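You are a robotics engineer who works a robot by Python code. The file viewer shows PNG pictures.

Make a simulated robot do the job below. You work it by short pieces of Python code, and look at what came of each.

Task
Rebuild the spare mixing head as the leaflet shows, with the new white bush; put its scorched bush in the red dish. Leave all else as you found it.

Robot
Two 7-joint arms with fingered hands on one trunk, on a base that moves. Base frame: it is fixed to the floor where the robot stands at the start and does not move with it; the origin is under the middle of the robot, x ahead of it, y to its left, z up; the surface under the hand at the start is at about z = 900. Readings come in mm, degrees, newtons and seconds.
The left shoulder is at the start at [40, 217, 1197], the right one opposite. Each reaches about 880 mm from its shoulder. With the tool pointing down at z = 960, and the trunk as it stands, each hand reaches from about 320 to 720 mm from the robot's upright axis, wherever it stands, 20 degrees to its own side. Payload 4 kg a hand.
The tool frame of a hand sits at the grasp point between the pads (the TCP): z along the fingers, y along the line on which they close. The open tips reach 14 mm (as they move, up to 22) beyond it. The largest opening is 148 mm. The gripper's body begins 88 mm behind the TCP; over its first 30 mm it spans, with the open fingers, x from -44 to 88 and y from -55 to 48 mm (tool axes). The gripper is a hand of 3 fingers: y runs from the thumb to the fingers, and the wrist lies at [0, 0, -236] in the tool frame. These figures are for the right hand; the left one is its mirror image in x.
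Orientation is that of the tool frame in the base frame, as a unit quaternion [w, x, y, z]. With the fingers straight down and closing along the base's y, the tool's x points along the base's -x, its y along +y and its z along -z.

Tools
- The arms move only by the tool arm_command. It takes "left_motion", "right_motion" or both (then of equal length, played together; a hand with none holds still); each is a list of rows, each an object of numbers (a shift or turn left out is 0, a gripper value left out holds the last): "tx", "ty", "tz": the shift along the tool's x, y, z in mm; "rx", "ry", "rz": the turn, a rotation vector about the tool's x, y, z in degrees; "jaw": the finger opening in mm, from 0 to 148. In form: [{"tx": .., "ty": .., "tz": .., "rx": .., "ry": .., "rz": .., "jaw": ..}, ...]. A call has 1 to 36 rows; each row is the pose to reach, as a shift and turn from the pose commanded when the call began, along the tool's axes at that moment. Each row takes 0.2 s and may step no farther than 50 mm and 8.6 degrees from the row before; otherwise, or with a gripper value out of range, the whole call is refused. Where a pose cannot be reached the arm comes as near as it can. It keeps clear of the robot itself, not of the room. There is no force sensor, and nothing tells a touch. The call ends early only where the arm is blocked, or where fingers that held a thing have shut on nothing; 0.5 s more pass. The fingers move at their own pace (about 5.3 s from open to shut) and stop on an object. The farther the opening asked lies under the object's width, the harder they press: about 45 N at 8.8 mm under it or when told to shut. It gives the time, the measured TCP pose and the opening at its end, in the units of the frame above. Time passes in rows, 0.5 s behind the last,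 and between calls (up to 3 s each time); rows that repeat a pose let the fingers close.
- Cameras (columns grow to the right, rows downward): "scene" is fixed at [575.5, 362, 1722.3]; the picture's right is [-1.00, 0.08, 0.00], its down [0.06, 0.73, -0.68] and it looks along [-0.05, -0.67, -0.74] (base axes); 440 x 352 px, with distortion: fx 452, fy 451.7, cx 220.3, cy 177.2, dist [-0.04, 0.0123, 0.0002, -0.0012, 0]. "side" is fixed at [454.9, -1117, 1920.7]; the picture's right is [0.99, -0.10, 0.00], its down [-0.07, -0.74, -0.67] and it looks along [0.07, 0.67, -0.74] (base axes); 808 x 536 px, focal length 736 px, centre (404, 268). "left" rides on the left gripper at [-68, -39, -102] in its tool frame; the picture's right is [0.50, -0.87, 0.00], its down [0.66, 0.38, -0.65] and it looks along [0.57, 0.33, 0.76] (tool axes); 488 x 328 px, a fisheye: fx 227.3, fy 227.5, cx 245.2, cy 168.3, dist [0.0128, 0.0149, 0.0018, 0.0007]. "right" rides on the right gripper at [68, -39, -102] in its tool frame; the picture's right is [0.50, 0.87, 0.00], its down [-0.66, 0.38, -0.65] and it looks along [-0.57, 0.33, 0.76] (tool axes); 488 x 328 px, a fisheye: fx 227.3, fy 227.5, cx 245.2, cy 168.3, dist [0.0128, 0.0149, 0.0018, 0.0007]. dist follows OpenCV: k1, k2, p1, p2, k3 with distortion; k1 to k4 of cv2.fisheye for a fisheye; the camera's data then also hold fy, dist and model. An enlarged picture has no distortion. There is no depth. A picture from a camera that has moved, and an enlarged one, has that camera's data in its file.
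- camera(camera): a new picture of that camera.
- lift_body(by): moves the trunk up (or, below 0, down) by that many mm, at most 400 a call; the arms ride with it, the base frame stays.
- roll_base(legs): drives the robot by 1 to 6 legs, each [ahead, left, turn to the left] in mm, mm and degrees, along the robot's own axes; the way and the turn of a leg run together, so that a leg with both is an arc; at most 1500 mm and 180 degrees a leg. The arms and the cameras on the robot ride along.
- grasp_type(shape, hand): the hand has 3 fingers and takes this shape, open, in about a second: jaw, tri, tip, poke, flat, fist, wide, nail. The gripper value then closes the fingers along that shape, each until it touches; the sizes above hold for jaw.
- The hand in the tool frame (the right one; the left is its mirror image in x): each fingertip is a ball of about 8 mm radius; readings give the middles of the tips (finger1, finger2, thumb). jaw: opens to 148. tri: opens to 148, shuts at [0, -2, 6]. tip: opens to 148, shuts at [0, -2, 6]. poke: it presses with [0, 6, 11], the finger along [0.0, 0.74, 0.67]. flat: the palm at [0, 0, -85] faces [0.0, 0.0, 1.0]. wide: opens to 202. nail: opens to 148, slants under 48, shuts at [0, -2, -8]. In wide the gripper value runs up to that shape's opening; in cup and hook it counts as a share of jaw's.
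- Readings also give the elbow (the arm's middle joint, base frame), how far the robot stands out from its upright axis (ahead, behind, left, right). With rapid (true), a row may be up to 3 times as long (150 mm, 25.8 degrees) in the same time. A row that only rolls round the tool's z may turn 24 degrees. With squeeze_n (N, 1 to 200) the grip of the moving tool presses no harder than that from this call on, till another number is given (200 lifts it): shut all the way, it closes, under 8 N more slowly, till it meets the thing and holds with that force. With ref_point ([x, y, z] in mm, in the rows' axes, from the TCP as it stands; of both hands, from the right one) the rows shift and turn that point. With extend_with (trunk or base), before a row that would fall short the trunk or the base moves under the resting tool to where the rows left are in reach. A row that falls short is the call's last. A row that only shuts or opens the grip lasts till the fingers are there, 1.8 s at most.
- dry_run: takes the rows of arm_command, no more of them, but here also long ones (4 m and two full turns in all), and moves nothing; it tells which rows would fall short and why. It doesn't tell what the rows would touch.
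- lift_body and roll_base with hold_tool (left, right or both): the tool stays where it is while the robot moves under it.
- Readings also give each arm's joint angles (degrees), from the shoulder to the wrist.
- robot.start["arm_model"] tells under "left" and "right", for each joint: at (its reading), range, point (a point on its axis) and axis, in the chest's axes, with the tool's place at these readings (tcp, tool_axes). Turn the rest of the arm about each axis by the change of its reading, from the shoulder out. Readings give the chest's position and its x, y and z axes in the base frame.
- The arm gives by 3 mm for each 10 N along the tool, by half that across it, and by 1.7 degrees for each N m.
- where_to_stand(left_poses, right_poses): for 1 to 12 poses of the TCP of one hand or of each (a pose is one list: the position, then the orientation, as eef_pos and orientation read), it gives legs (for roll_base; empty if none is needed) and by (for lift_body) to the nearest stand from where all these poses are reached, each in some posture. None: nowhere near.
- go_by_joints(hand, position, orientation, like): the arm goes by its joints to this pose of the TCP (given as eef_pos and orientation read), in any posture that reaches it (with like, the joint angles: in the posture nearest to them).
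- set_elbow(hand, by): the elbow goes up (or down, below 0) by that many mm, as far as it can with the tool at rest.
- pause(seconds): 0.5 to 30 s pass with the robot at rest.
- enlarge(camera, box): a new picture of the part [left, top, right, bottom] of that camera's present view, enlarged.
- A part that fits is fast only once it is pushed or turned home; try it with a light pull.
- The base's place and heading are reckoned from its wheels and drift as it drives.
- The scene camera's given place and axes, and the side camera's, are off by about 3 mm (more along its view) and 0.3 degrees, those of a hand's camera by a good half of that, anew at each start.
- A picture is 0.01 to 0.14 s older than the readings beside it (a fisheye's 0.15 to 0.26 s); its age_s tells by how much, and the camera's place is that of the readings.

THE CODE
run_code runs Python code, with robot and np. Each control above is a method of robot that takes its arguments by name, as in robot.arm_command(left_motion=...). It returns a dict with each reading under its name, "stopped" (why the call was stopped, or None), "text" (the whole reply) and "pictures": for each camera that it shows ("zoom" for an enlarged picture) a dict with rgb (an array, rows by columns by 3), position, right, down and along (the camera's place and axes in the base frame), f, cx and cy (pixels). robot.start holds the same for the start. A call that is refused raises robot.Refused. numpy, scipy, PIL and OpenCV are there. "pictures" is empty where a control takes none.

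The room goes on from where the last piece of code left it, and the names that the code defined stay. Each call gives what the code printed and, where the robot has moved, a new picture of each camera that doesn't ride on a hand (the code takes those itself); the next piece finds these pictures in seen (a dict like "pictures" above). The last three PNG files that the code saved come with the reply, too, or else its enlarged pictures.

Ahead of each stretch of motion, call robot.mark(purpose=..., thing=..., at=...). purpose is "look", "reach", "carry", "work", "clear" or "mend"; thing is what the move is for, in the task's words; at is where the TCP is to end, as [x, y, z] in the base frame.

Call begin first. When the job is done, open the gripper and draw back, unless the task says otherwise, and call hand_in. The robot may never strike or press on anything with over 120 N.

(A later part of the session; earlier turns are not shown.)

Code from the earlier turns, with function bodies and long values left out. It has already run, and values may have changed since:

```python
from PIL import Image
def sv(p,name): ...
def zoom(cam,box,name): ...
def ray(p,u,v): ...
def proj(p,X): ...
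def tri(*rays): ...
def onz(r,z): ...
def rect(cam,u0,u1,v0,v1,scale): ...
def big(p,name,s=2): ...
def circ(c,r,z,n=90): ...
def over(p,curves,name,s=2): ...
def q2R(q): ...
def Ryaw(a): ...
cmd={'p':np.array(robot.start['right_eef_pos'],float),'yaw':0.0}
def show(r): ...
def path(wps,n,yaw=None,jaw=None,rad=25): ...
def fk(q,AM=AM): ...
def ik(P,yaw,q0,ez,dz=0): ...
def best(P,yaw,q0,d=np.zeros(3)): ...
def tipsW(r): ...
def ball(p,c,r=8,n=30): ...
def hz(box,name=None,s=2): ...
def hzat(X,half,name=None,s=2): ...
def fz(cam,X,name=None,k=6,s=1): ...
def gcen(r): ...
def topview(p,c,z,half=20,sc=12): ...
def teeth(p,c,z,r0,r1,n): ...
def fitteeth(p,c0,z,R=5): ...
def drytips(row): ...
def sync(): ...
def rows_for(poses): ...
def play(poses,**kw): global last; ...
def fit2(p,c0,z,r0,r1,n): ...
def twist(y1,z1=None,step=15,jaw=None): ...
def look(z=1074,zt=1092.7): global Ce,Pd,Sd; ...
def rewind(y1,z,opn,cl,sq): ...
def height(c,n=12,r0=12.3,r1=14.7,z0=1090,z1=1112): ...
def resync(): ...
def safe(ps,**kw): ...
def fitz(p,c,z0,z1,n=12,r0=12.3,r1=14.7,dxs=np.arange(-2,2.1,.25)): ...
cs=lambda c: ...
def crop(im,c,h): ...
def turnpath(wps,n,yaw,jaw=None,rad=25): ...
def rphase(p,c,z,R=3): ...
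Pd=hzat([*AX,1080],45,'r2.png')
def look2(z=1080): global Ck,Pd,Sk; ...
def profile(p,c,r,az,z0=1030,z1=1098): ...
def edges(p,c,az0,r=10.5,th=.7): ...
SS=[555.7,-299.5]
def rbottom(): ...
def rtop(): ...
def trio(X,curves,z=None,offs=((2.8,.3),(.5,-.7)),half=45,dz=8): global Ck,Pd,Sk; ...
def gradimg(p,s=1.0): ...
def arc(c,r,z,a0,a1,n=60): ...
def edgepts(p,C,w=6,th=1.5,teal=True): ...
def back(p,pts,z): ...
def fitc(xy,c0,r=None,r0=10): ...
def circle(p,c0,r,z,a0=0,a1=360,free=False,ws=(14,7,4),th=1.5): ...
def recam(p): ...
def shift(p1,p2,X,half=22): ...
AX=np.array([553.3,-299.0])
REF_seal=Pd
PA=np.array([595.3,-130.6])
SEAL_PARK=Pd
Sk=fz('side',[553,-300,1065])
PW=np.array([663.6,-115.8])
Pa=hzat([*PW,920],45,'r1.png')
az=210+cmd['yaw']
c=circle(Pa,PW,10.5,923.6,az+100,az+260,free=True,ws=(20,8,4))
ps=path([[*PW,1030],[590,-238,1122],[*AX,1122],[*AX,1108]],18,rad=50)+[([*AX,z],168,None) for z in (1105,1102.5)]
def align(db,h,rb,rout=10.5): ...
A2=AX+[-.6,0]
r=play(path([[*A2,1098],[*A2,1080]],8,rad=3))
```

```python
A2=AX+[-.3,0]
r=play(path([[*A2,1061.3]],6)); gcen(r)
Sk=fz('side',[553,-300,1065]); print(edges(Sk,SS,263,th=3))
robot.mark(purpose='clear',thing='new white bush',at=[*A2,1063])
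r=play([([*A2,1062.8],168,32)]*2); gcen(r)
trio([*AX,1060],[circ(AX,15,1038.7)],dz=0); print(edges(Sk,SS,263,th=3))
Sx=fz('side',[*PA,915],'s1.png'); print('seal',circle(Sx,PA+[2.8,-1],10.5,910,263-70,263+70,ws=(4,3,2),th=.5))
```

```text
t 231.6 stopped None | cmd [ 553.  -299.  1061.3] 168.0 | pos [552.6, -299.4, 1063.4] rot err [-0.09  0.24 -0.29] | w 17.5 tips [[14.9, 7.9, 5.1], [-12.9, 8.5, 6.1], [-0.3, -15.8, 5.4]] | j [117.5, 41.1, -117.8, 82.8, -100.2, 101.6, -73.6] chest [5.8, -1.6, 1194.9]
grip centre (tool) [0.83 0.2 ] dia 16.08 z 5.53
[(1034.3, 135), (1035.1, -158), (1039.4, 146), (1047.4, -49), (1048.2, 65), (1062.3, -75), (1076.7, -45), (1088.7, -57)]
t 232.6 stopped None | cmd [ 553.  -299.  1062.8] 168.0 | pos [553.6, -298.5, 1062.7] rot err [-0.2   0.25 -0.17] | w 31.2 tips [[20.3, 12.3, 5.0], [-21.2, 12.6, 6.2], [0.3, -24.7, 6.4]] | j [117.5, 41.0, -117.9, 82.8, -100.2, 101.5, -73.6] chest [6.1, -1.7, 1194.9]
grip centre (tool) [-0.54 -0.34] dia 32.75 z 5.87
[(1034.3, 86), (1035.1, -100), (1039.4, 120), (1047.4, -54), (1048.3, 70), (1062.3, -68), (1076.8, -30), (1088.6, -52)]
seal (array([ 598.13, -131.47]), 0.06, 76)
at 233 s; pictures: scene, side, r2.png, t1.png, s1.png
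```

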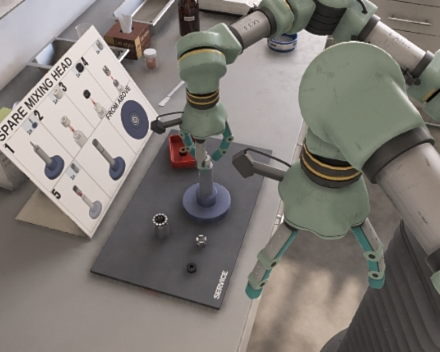

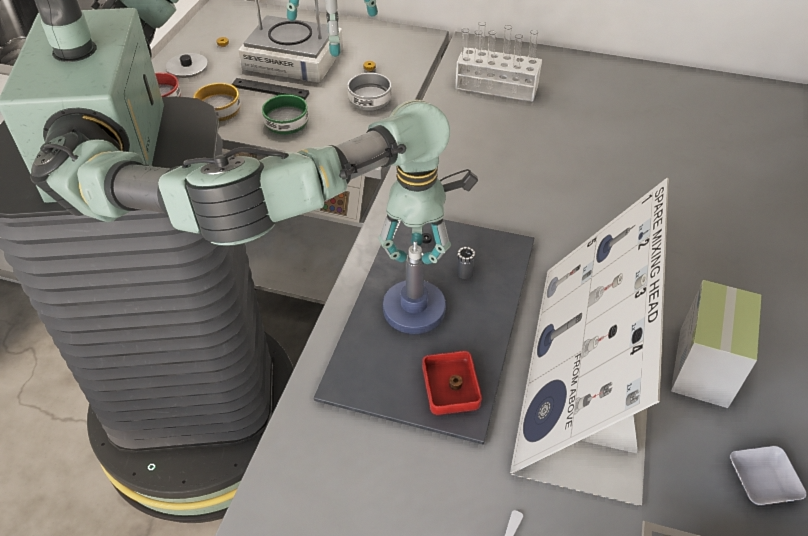

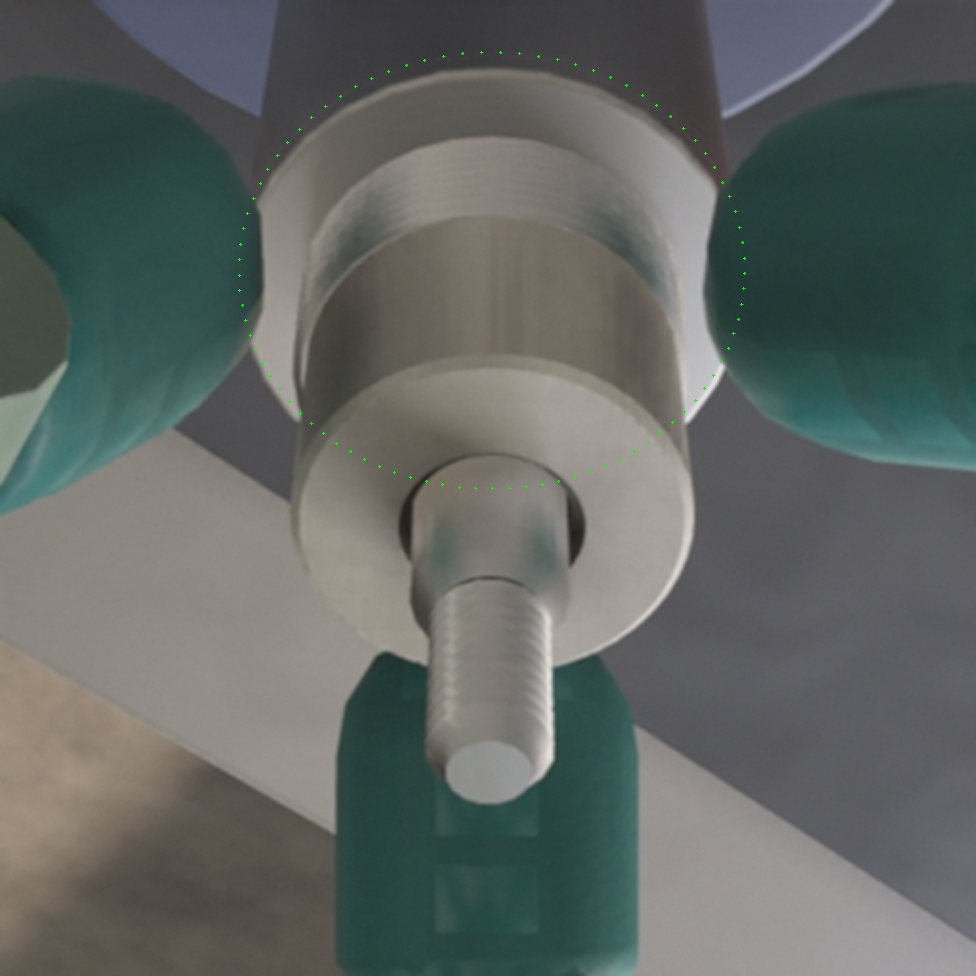

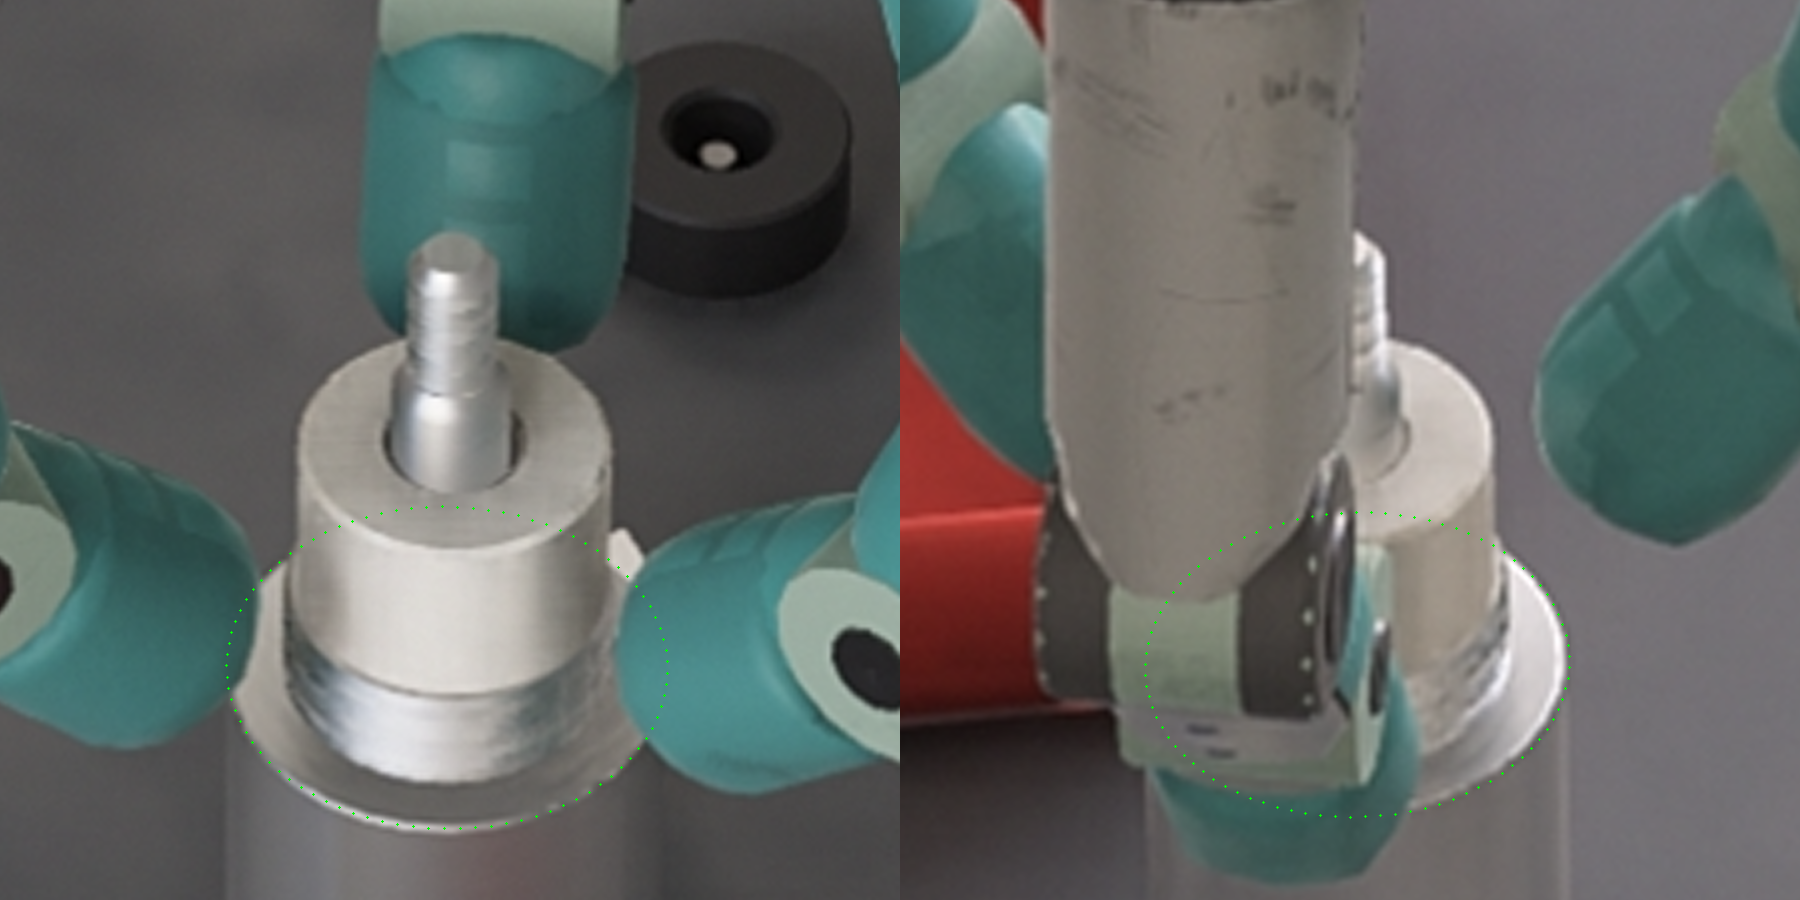

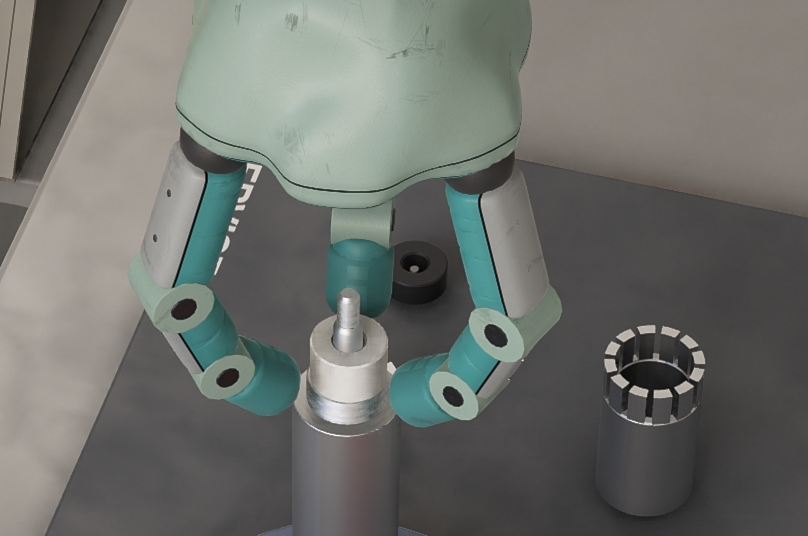

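```python
PA=np.array([595.3,-130.4])
robot.mark(purpose='reach',thing='black seal ring on its peg',at=[*PA,924.5])
r=safe(path([[*A2,1125],[*PA,1095],[*PA,940]],19,yaw=152,jaw=30,rad=28)); gcen(r)
def sealfit():
    global Pd
    az=210+cmd['yaw']; Pd=hzat([*PA,919],45,'r2.png')
    for z in (917.5,918.5,919.5):
        print(z,circle(Pd,PA,4.25,z,0,360,free=True,ws=(16,6,3),th=.5),circle(Pd,PA,10.5,z-8.5,az-70,az+70,ws=(16,6,3),th=.4))
sealfit()
p=SEAL_PARK; print('park',[circle(p,PA,4.25,z,0,360,free=True,ws=(16,6,3),th=.5)[0] for z in (917.5,918.5)])
```

```text
t 237.2 stopped None | cmd [ 595.3 -130.4  940. ] 152.0 | pos [596.0, -127.8, 940.4] rot err [0.03 0.11 0.23] | w 28.5 tips [[19.5, 11.9, 5.7], [-19.9, 11.3, 5.9], [-0.2, -23.2, 6.7]] | j [99.3, 19.9, -111.6, 72.5, -102.3, 89.6, -39.6] chest [6.3, -0.2, 1196.3]
grip centre (tool) [-0.02 -0.22] dia 29.96 z 6.1
917.5 (array([ 595.09, -131.83,    4.21]), 0.03, 82) (array([ 594.9, -131.9]), 0.03, 90)
918.5 (array([ 595.72, -131.8 ,    4.18]), 0.03, 82) (array([ 595.39, -131.86]), 0.03, 88)
919.5 (array([ 596.35, -131.76,    4.14]), 0.03, 82) (array([ 595.88, -131.82]), 0.03, 86)
park [array([ 595.17, -130.17,    4.23]), array([ 595.89, -130.15,    4.19])]
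at 237 s; pictures: scene, side, r2.png
```

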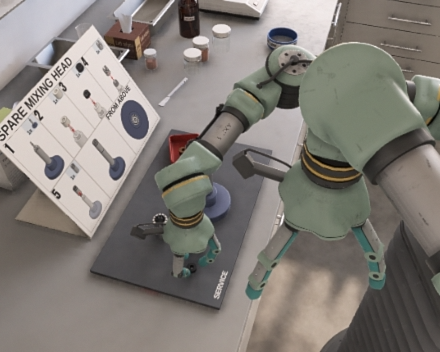

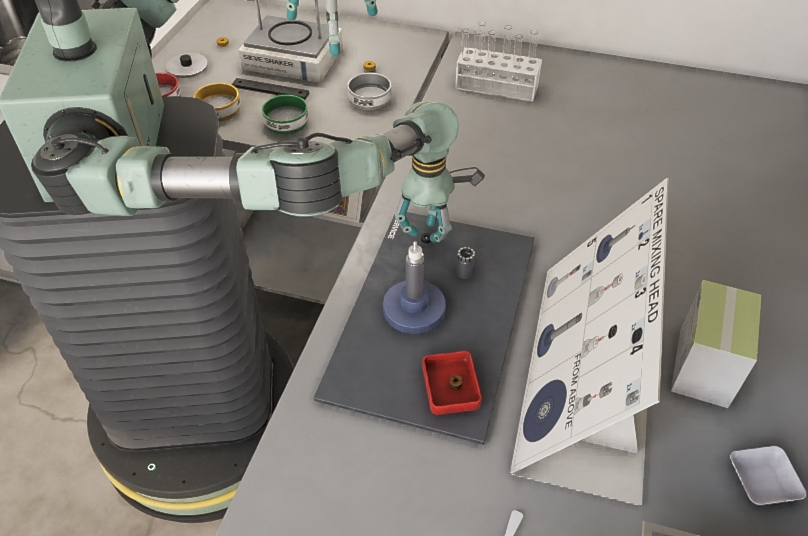

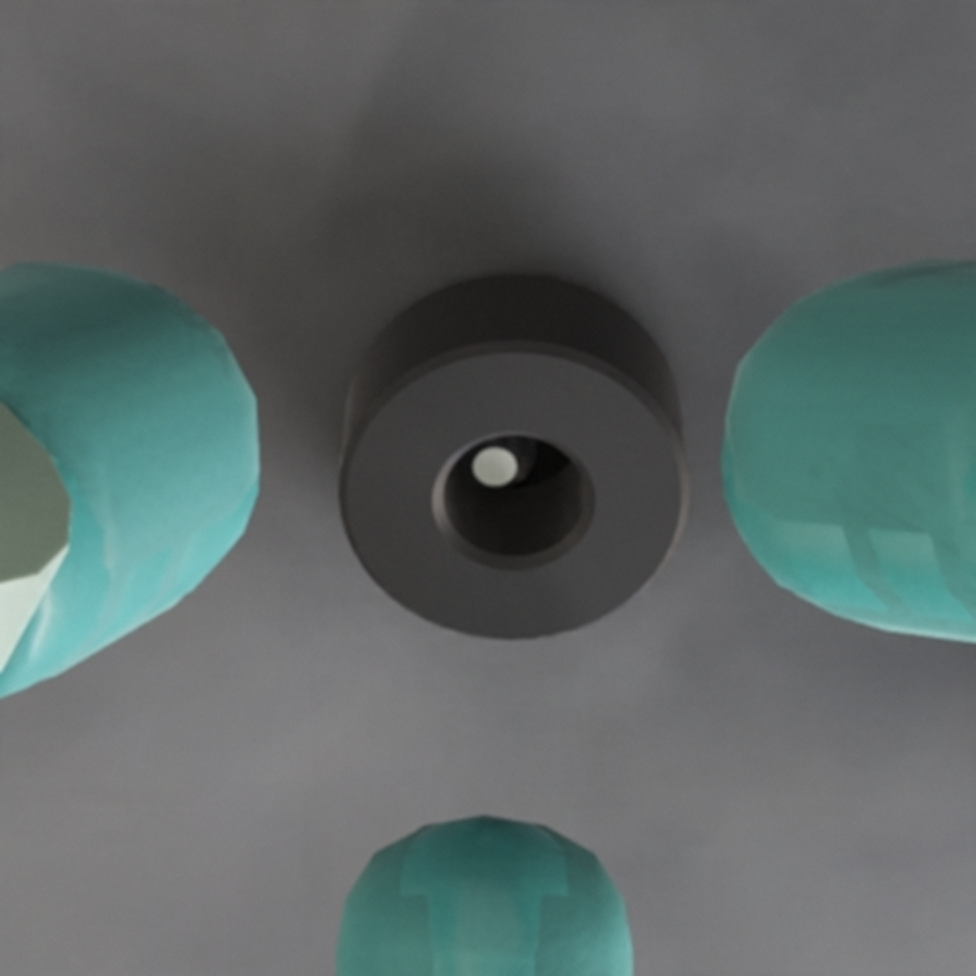

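```python
PA=np.array([595.4,-131.6])
r=play(path([[*PA,936],[*PA,924.2]],5,rad=3)); gcen(r); sealfit(); big(Pd,'r1.png')
r=play([([*PA,924.2],152,12)]*2,squeeze_n=7); gcen(r)
trio([*PA,918],[circ(PA,10.5,919)],dz=2)
```

```text
t 238.5 stopped None | cmd [ 595.4 -131.6  924.2] 152.0 | pos [595.2, -131.3, 925.4] rot err [ 0.11 -0.03  0.23] | w 28.5 tips [[19.5, 11.9, 5.7], [-19.9, 11.3, 5.9], [-0.2, -23.2, 6.7]] | j [97.8, 20.0, -111.7, 72.2, -102.8, 88.3, -39.1] chest [6.3, -0.2, 1196.3]
grip centre (tool) [-0.02 -0.22] dia 29.96 z 6.1
917.5 (array([ 596.83, -130.86,    4.12]), 0.02, 82) (array([ 596.28, -130.92]), 0.07, 86)
918.5 (array([ 596.98, -131.14,    4.5 ]), 0.08, 82) (array([ 596.84, -130.88]), 0.08, 86)
919.5 (array([ 596.55, -131.53,    3.33]), 0.11, 63) (array([ 595.28, -133.07]), 0.1, 24)
t 239.8 stopped None | cmd [ 595.4 -131.6  924.2] 152.0 | pos [594.8, -131.3, 925.2] rot err [0.03 0.11 0.23] | w 19.1 tips [[13.4, 8.4, 5.4], [-13.7, 8.5, 4.2], [0.0, -15.5, 5.4]] | j [97.8, 20.1, -111.7, 72.3, -102.8, 88.2, -39.1] chest [6.3, -0.2, 1196.3]
grip centre (tool) [-0.18  0.31] dia 15.62 z 5.0
at 240 s; pictures: scene, side, r1.png, r2.png, t1.png
```

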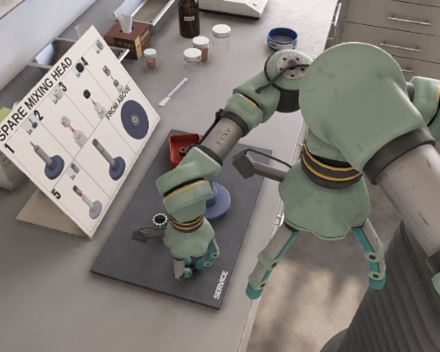

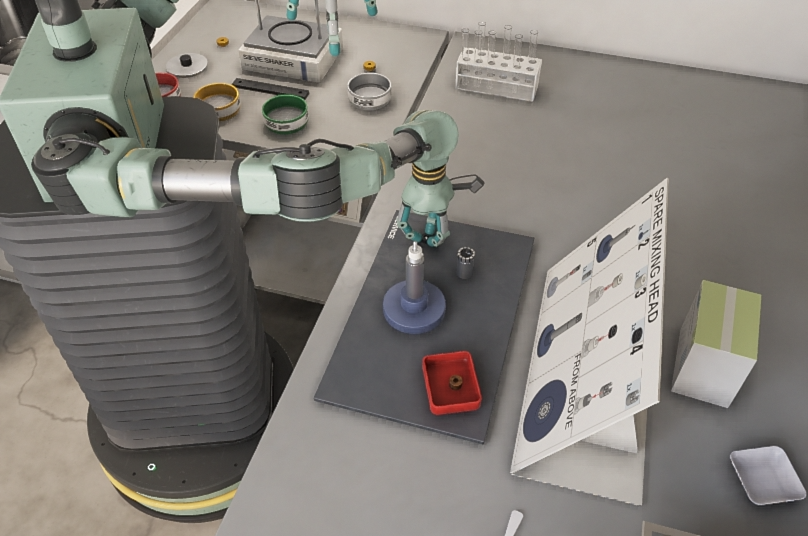

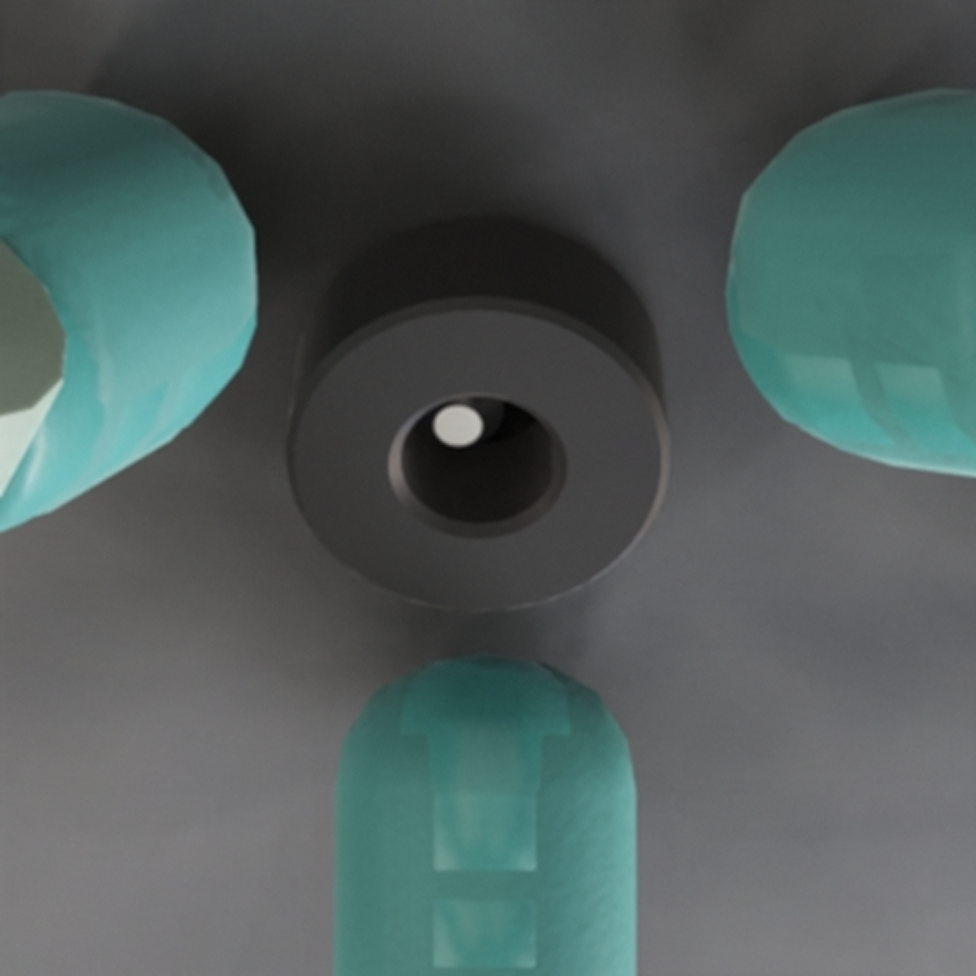

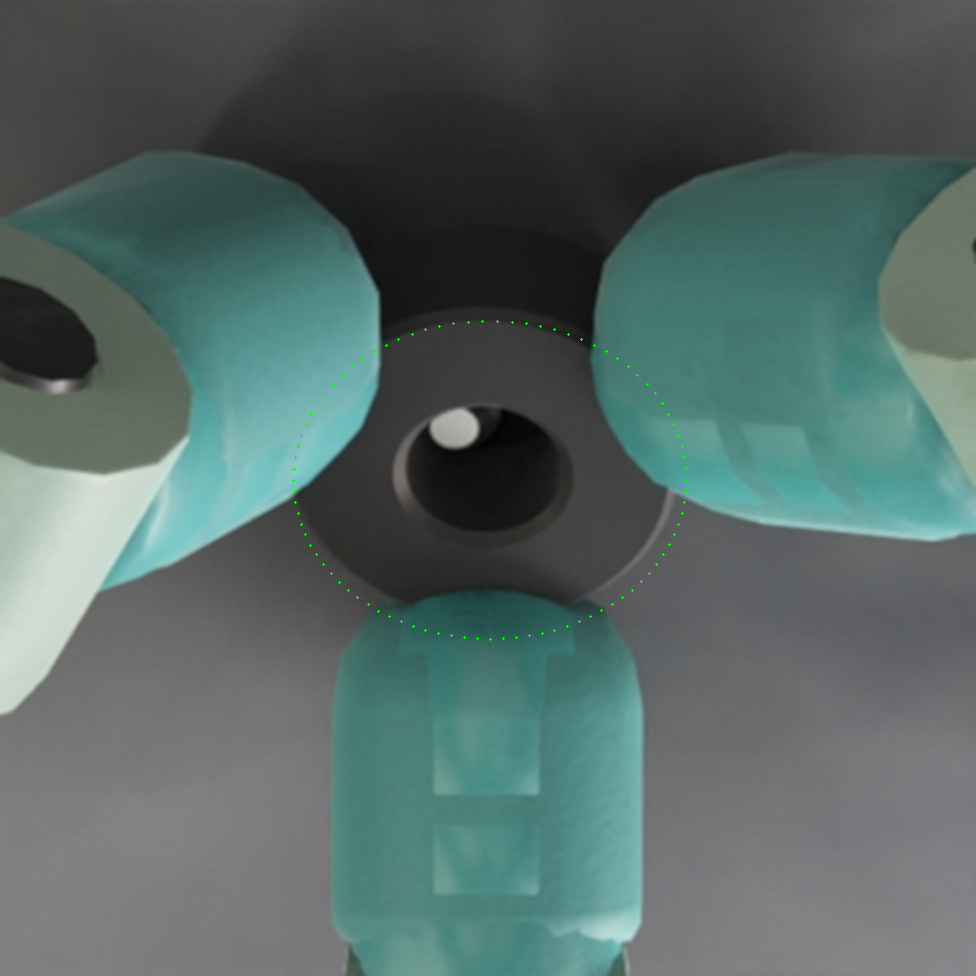

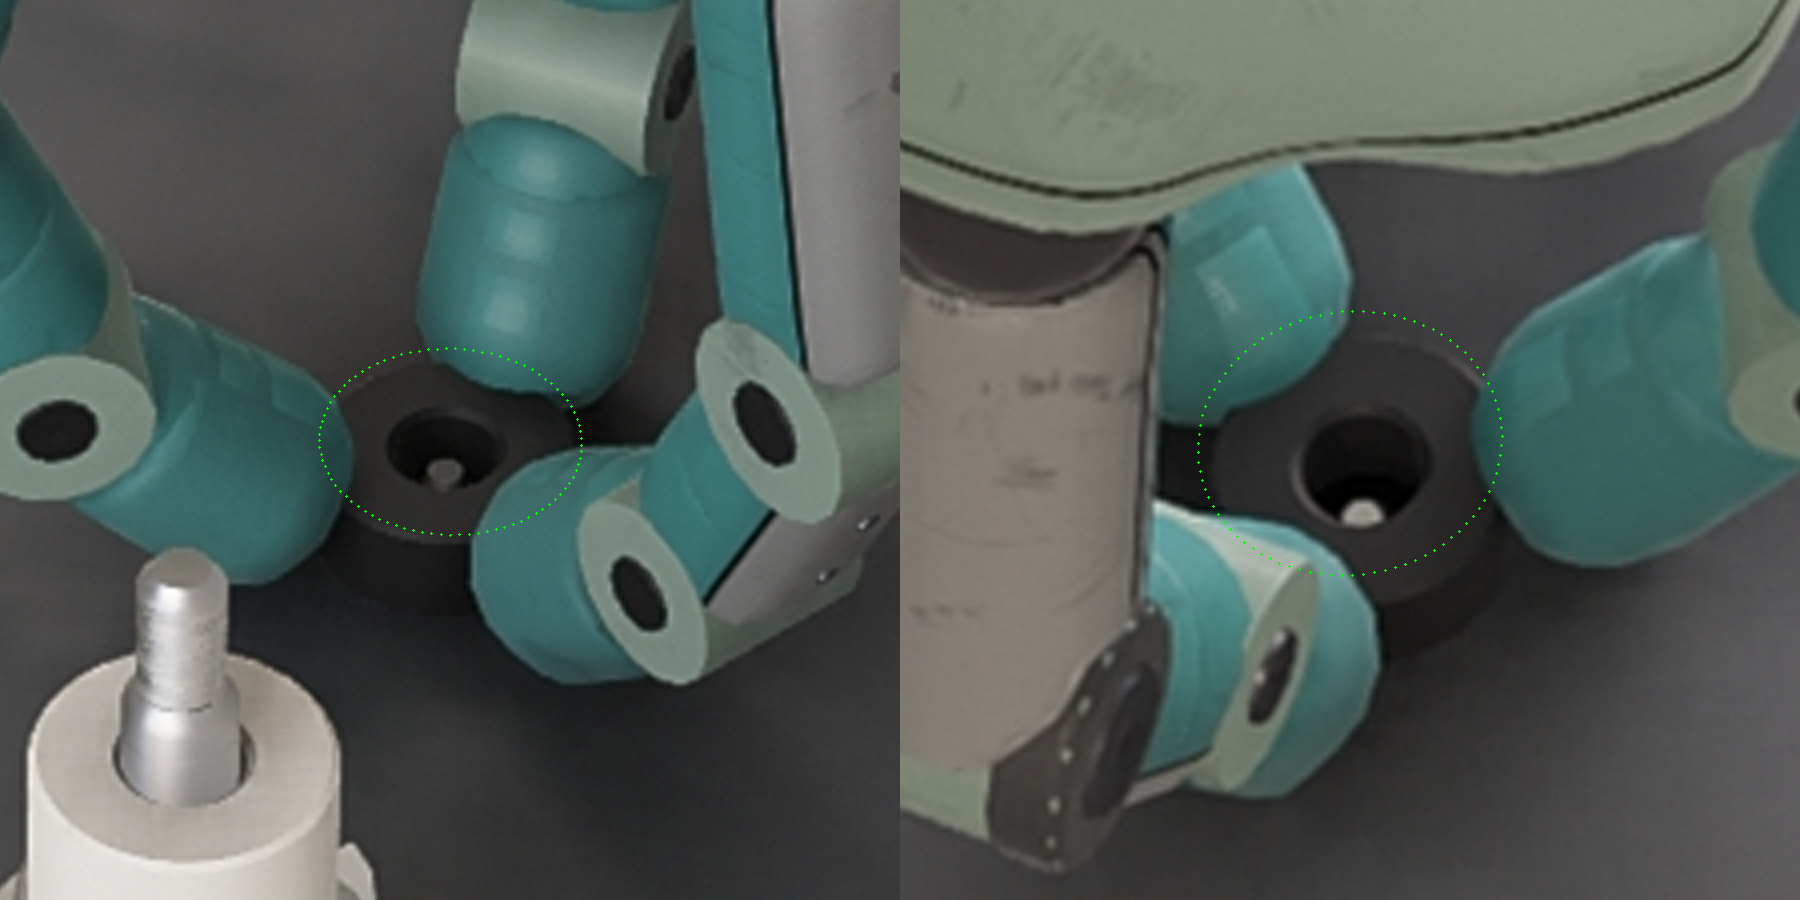

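```python
def inhand(dz=7.2):
    T=cmd['p']; p=hzat(T-[0,0,6],45); az=210+cmd['yaw']
    a=circle(p,T,4.25,T[2]-dz,az+110,az+250,ws=(8,4,3),th=.4); b=circle(p,T,10.5,T[2]-dz-8.5,az-28,az+28,ws=(8,4,3),th=.3)
    print('bore',a[0]-T[:2],a[1:],'bottom',b[0]-T[:2],b[1:]); return p
P0=inhand()
robot.mark(purpose='carry',thing='black seal ring: slide it onto the shaft (step 3)',at=[*AX,1078])
r=play(path([[*PA,936]],4)); gcen(r)
P1=inhand(); big(P1,'r2.png'); Sx=fz('side',[*PA,920],'s1.png')
```

```text
bore [-0.21  0.27] (0.02, 90) bottom [-0.5   0.36] (0.05, 88)
t 241.0 stopped None | cmd [ 595.4 -131.6  936. ] 152.0 | pos [595.8, -130.5, 934.8] rot err [ 0.11 -0.03  0.23] | w 18.9 tips [[13.3, 7.1, 4.4], [-13.7, 8.5, 4.2], [0.0, -15.5, 5.4]] | j [98.8, 20.0, -111.7, 72.3, -102.4, 89.2, -39.5] chest [6.3, -0.2, 1196.3]
grip centre (tool) [-0.6   0.07] dia 15.16 z 4.67
bore [0.05 0.38] (0.03, 89) bottom [-0.42  0.43] (0.03, 90)
at 241 s; pictures: scene, side, r2.png, s1.png
```

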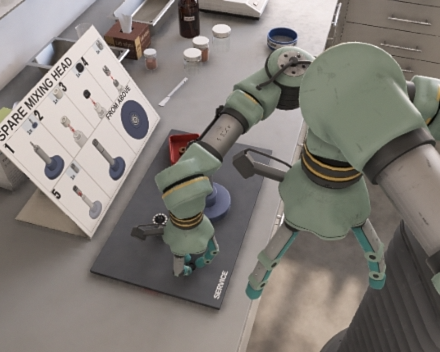

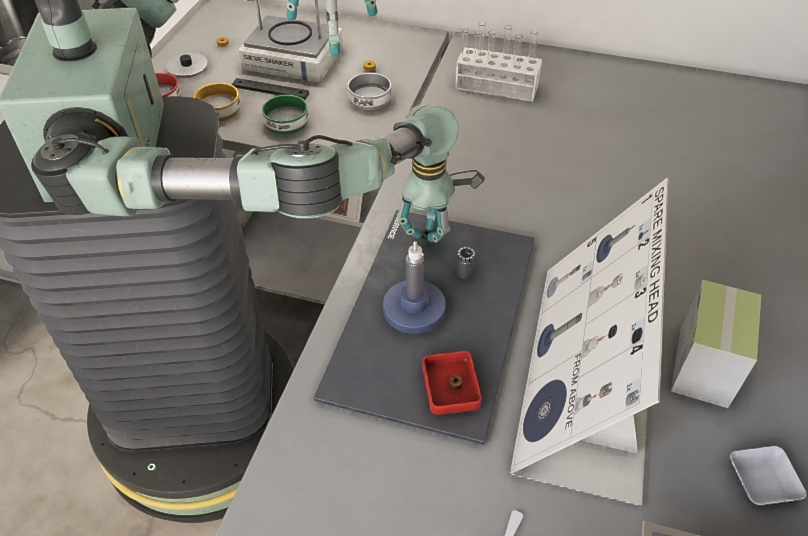

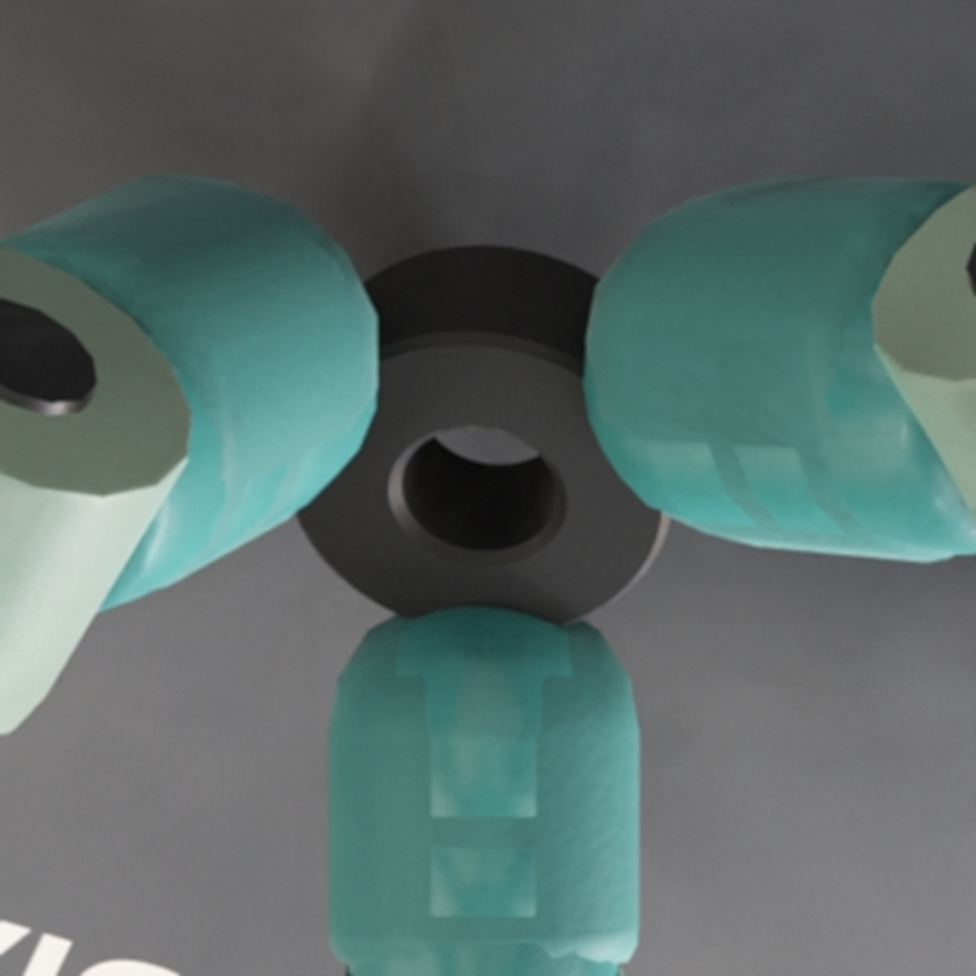

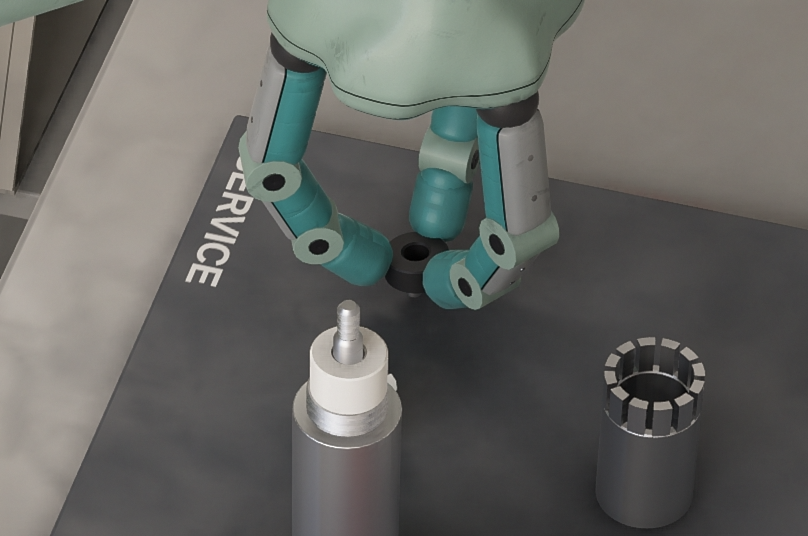

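```python
P2=inhand()
r=robot.pause(seconds=1.5); last=r; show(r)
P3=inhand()
Image.fromarray(np.hstack([p['rgb'][90:350,120:370] for p in (P1,P2,P3)])).resize((2100,728),Image.BICUBIC).save('t1.png')
```

```text
bore [0.05 0.38] (0.03, 89) bottom [-0.42  0.43] (0.02, 90)
t 242.5 stopped None | cmd [ 595.4 -131.6  936. ] 152.0 | pos [595.8, -130.3, 934.8] rot err [0.03 0.11 0.23] | w 18.8 tips [[13.3, 7.1, 4.4], [-13.7, 8.5, 4.2], [0.0, -15.5, 5.4]] | j [98.8, 20.0, -111.7, 72.3, -102.4, 89.2, -39.5] chest [6.4, -0.2, 1196.3]
bore [0.05 0.37] (0.03, 89) bottom [-0.42  0.44] (0.02, 90)
at 243 s; pictures: scene, side
```

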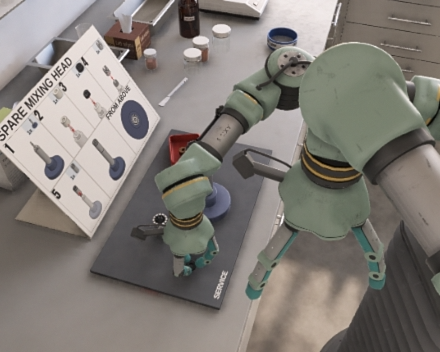

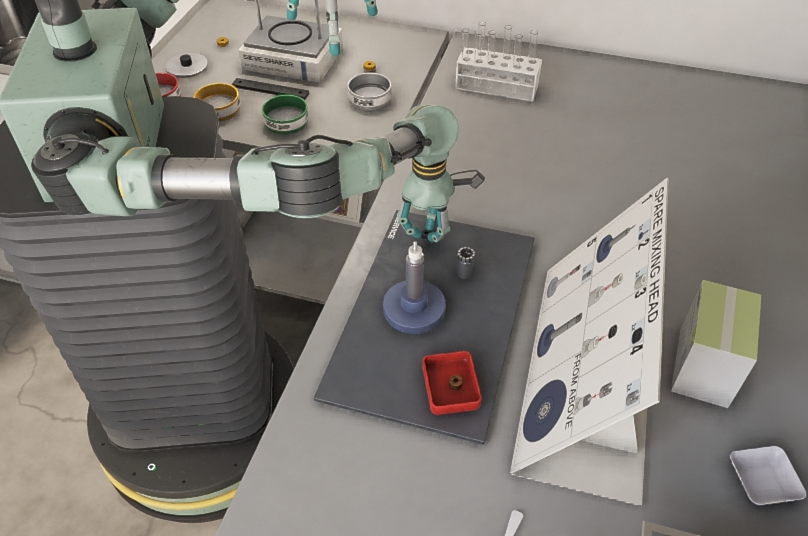

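```python
ps=path([[*PA,1030],[566,-245,1120],[*AX,1120],[*AX,1107]],20,yaw=168,rad=50)+[([*AX,z],168,None) for z in (1104,1101.5)]
r=safe(ps); gcen(r)
o=align(15.7,8.5,4.25)
```

```text
t 243.6 stopped stopped in row 4 (right hand): the held thing left the tool; the commanded pose is now the measured one | cmd [ 553.3 -299.  1101.5] 168.0 | pos [596.2, -131.3, 953.9] rot err [  0.13   0.1  -15.29] | w 12.0 tips [[8.4, 4.4, 3.8], [-9.2, 4.6, 4.0], [0.1, -11.2, 5.5]] | j [100.7, 20.2, -111.6, 72.4, -101.7, 90.9, -41.1] chest [6.2, -0.2, 1196.3]
t: 243.6
left_eef_pos: [448.2, 72.5, 1261.3]
left_orientation: [-0.002, 0.0, 1.0, 0.0]
left_grip_width: 148.0
left_shape: jaw
left_fingertips: [[-70.9, 41.2, 5.9], [71.5, 40.8, 6.3], [-0.2, -82.4, 5.8]]
left_joint angles: [128.2, 19.3, -91.7, 83.6, -102.8, 131.3, -69.6]
left_elbow: [318.1, 309.1, 1413.1]
right_eef_pos: [596.2, -131.3, 953.9]
right_orientation: [-0.001, 0.972, -0.236, -0.001]
right_grip_width: 12.0
right_shape: jaw
right_fingertips: [[8.4, 4.4, 3.8], [-9.2, 4.6, 4.0], [0.1, -11.2, 5.5]]
right_joint angles: [100.7, 20.2, -111.6, 72.4, -101.7, 90.9, -41.1]
right_elbow: [389.0, -313.2, 1251.6]
right joints allow a turn about the tool's z of: [220.0, -130.0]
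trunk travel left (down, up): [-367.0, 139.0]
robot x, y, heading: [-3.0, 3.9, -0.1]
stands out: [704.0, 276.0, 374.0, 395.0]
chest position: [6.2, -0.2, 1196.3]
chest axes: [[1.0, 0.0, -0.0049], [0.0, 1.0, 0.0001], [0.0049, -0.0001, 1.0]]
stopped in row 4 (right hand): the held thing left the tool; the commanded pose is now the measured one
Traceback (most recent call last):
  File "code70", line 3, in <module>
    r=safe(ps); gcen(r)
  File "code38", line 9, in safe
    return play(ps,**kw)
  File "code23", line 20, in play
    print(r['text']); raise RuntimeError('stopped')
                      ^^^^^^^^^^^^^^^^^^^^^^^^^^^^^
RuntimeError: stopped
at 244 s; pictures: scene, side
```

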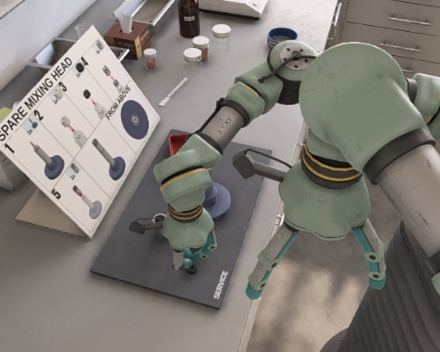

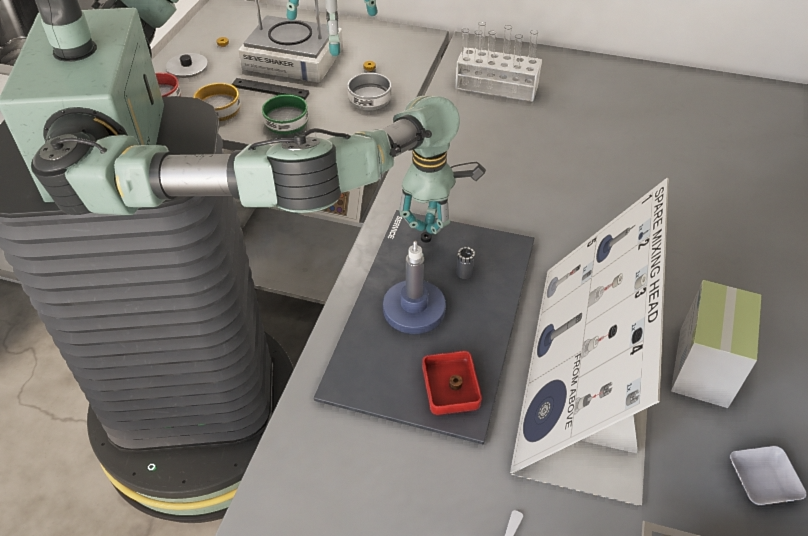

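```python
resync()
trio([*PA,918],[circ(PA,10.5,919)],dz=6)
```

```text
resync [ 596.07 -131.9   953.9 ] 152.73264614503563 [0.02 0.1 ]
at 244 s; pictures: scene, side, r2.png, t1.png
```

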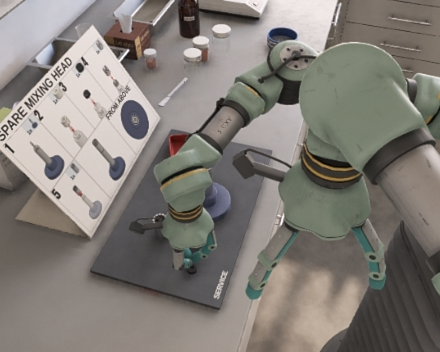

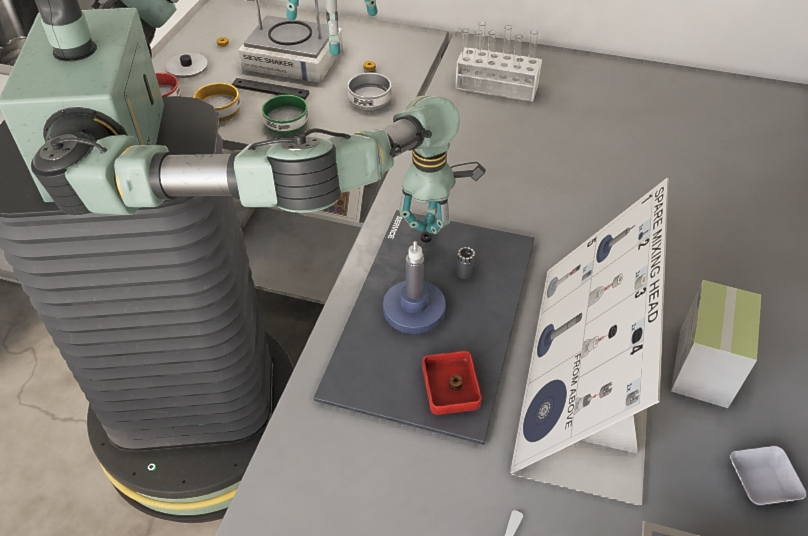

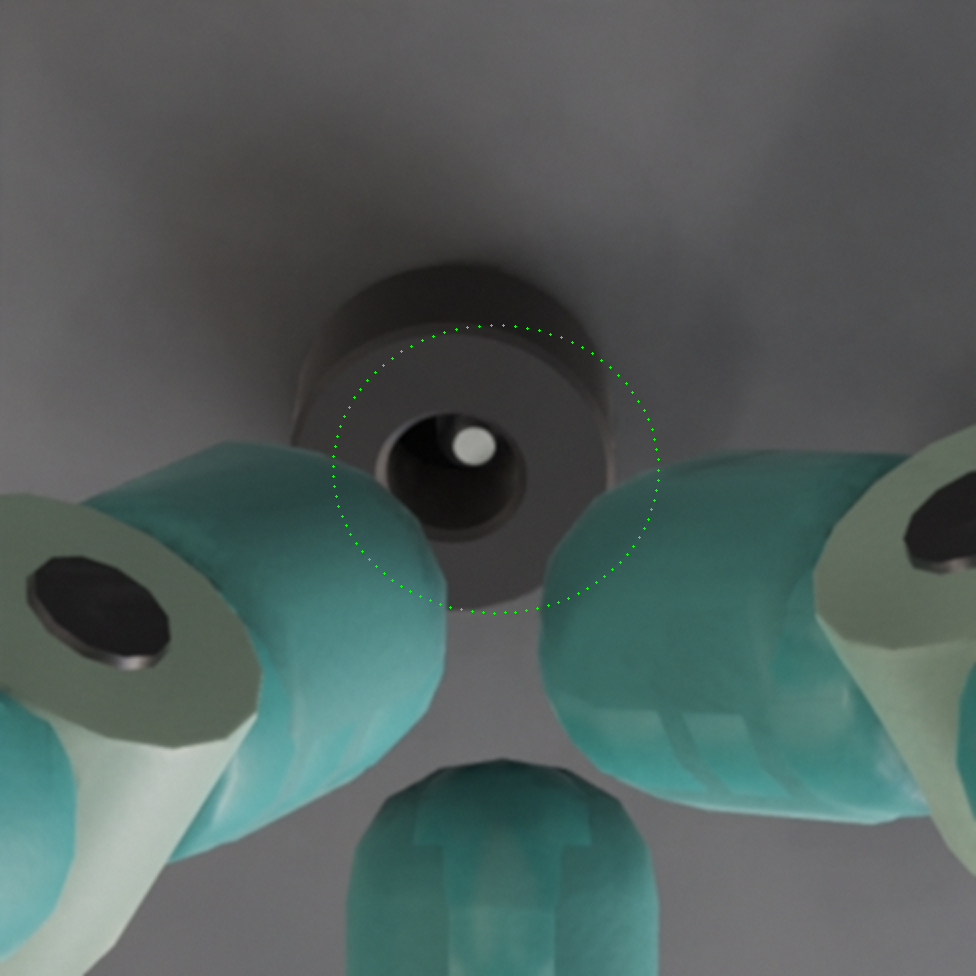

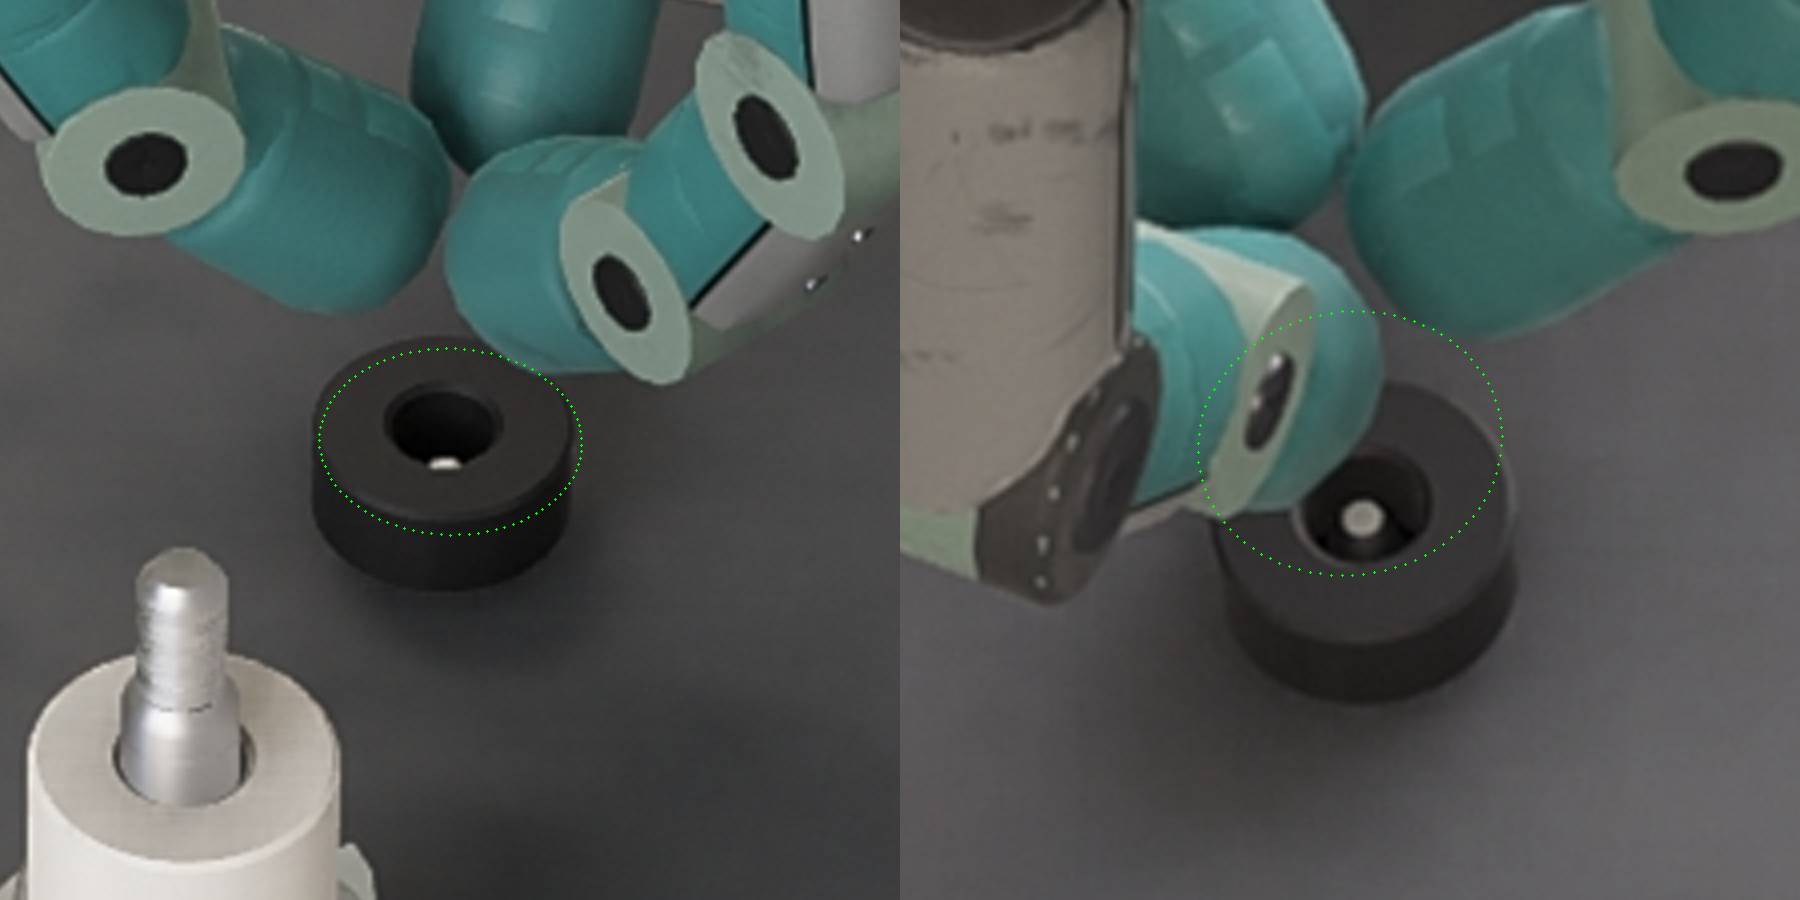

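```python
print(circle(Pd,[595,-128.8],4.2,917.8,0,360,ws=(12,6,3),th=.5))
PA=np.array([595.2,-129.0])
robot.mark(purpose='mend',thing='black seal ring: pinch it again, lower down',at=[*PA,922.5])
r=play(path([[*PA,942],[*PA,922.5]],8,yaw=152,jaw=28,rad=5)); gcen(r); sealfit(); big(Pd,'r1.png')
r=play([([*PA,922.5],152,13)]*2,squeeze_n=6); gcen(r)
P0=inhand(4.8); big(P0,'r2.png')
p=REF_seal; T=p['tcp']; az=210+p['yaw']; print('ref',circle(p,T,4.25,T[2]-4.8,az+110,az+250,ws=(8,4,3),th=.4)[0]-T[:2],circle(p,T,10.5,T[2]-13.3,az-28,az+28,ws=(8,4,3),th=.3)[0]-T[:2])
```

```text
(array([ 594.78, -128.75]), 0.05, 76)
t 245.6 stopped None | cmd [ 595.2 -129.   922.5] 152.0 | pos [594.7, -129.0, 924.9] rot err [0.   0.   0.23] | w 28.3 tips [[18.4, 10.7, 6.2], [-18.7, 11.2, 5.5], [0.0, -22.3, 5.7]] | j [97.7, 19.7, -111.7, 72.1, -102.8, 88.2, -38.8] chest [3.9, 0.0, 1196.6]
grip centre (tool) [-0.3 -0.5] dia 27.6 z 5.8
917.5 (array([ 596.6 , -128.55,    4.1 ]), 0.03, 87) (array([ 596.02, -128.58]), 0.05, 78)
918.5 (array([ 596.78, -128.7 ,    4.56]), 0.06, 77) (array([ 596.58, -128.54]), 0.05, 78)
919.5 (array([ 596.41, -128.87,    3.46]), 0.1, 59) (array([ 597.16, -128.46]), 0.06, 79)
t 246.6 stopped None | cmd [ 595.2 -129.   922.5] 152.0 | pos [595.1, -129.5, 924.7] rot err [-0.14 -0.08  0.23] | w 19.9 tips [[15.0, 9.3, 4.9], [-13.0, 7.9, 5.5], [-0.5, -15.8, 4.0]] | j [97.7, 19.7, -111.8, 72.1, -102.9, 88.1, -38.8] chest [4.1, -0.2, 1196.5]
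grip centre (tool) [1.41 0.35] dia 16.54 z 4.8
bore [-0.01  0.69] (0.2, 69) bottom [-0.12  0.5 ] (0.09, 31)
ref [-0.26  0.09] [-0.58 -0.01]
at 247 s; pictures: scene, side, r1.png, r2.png
```

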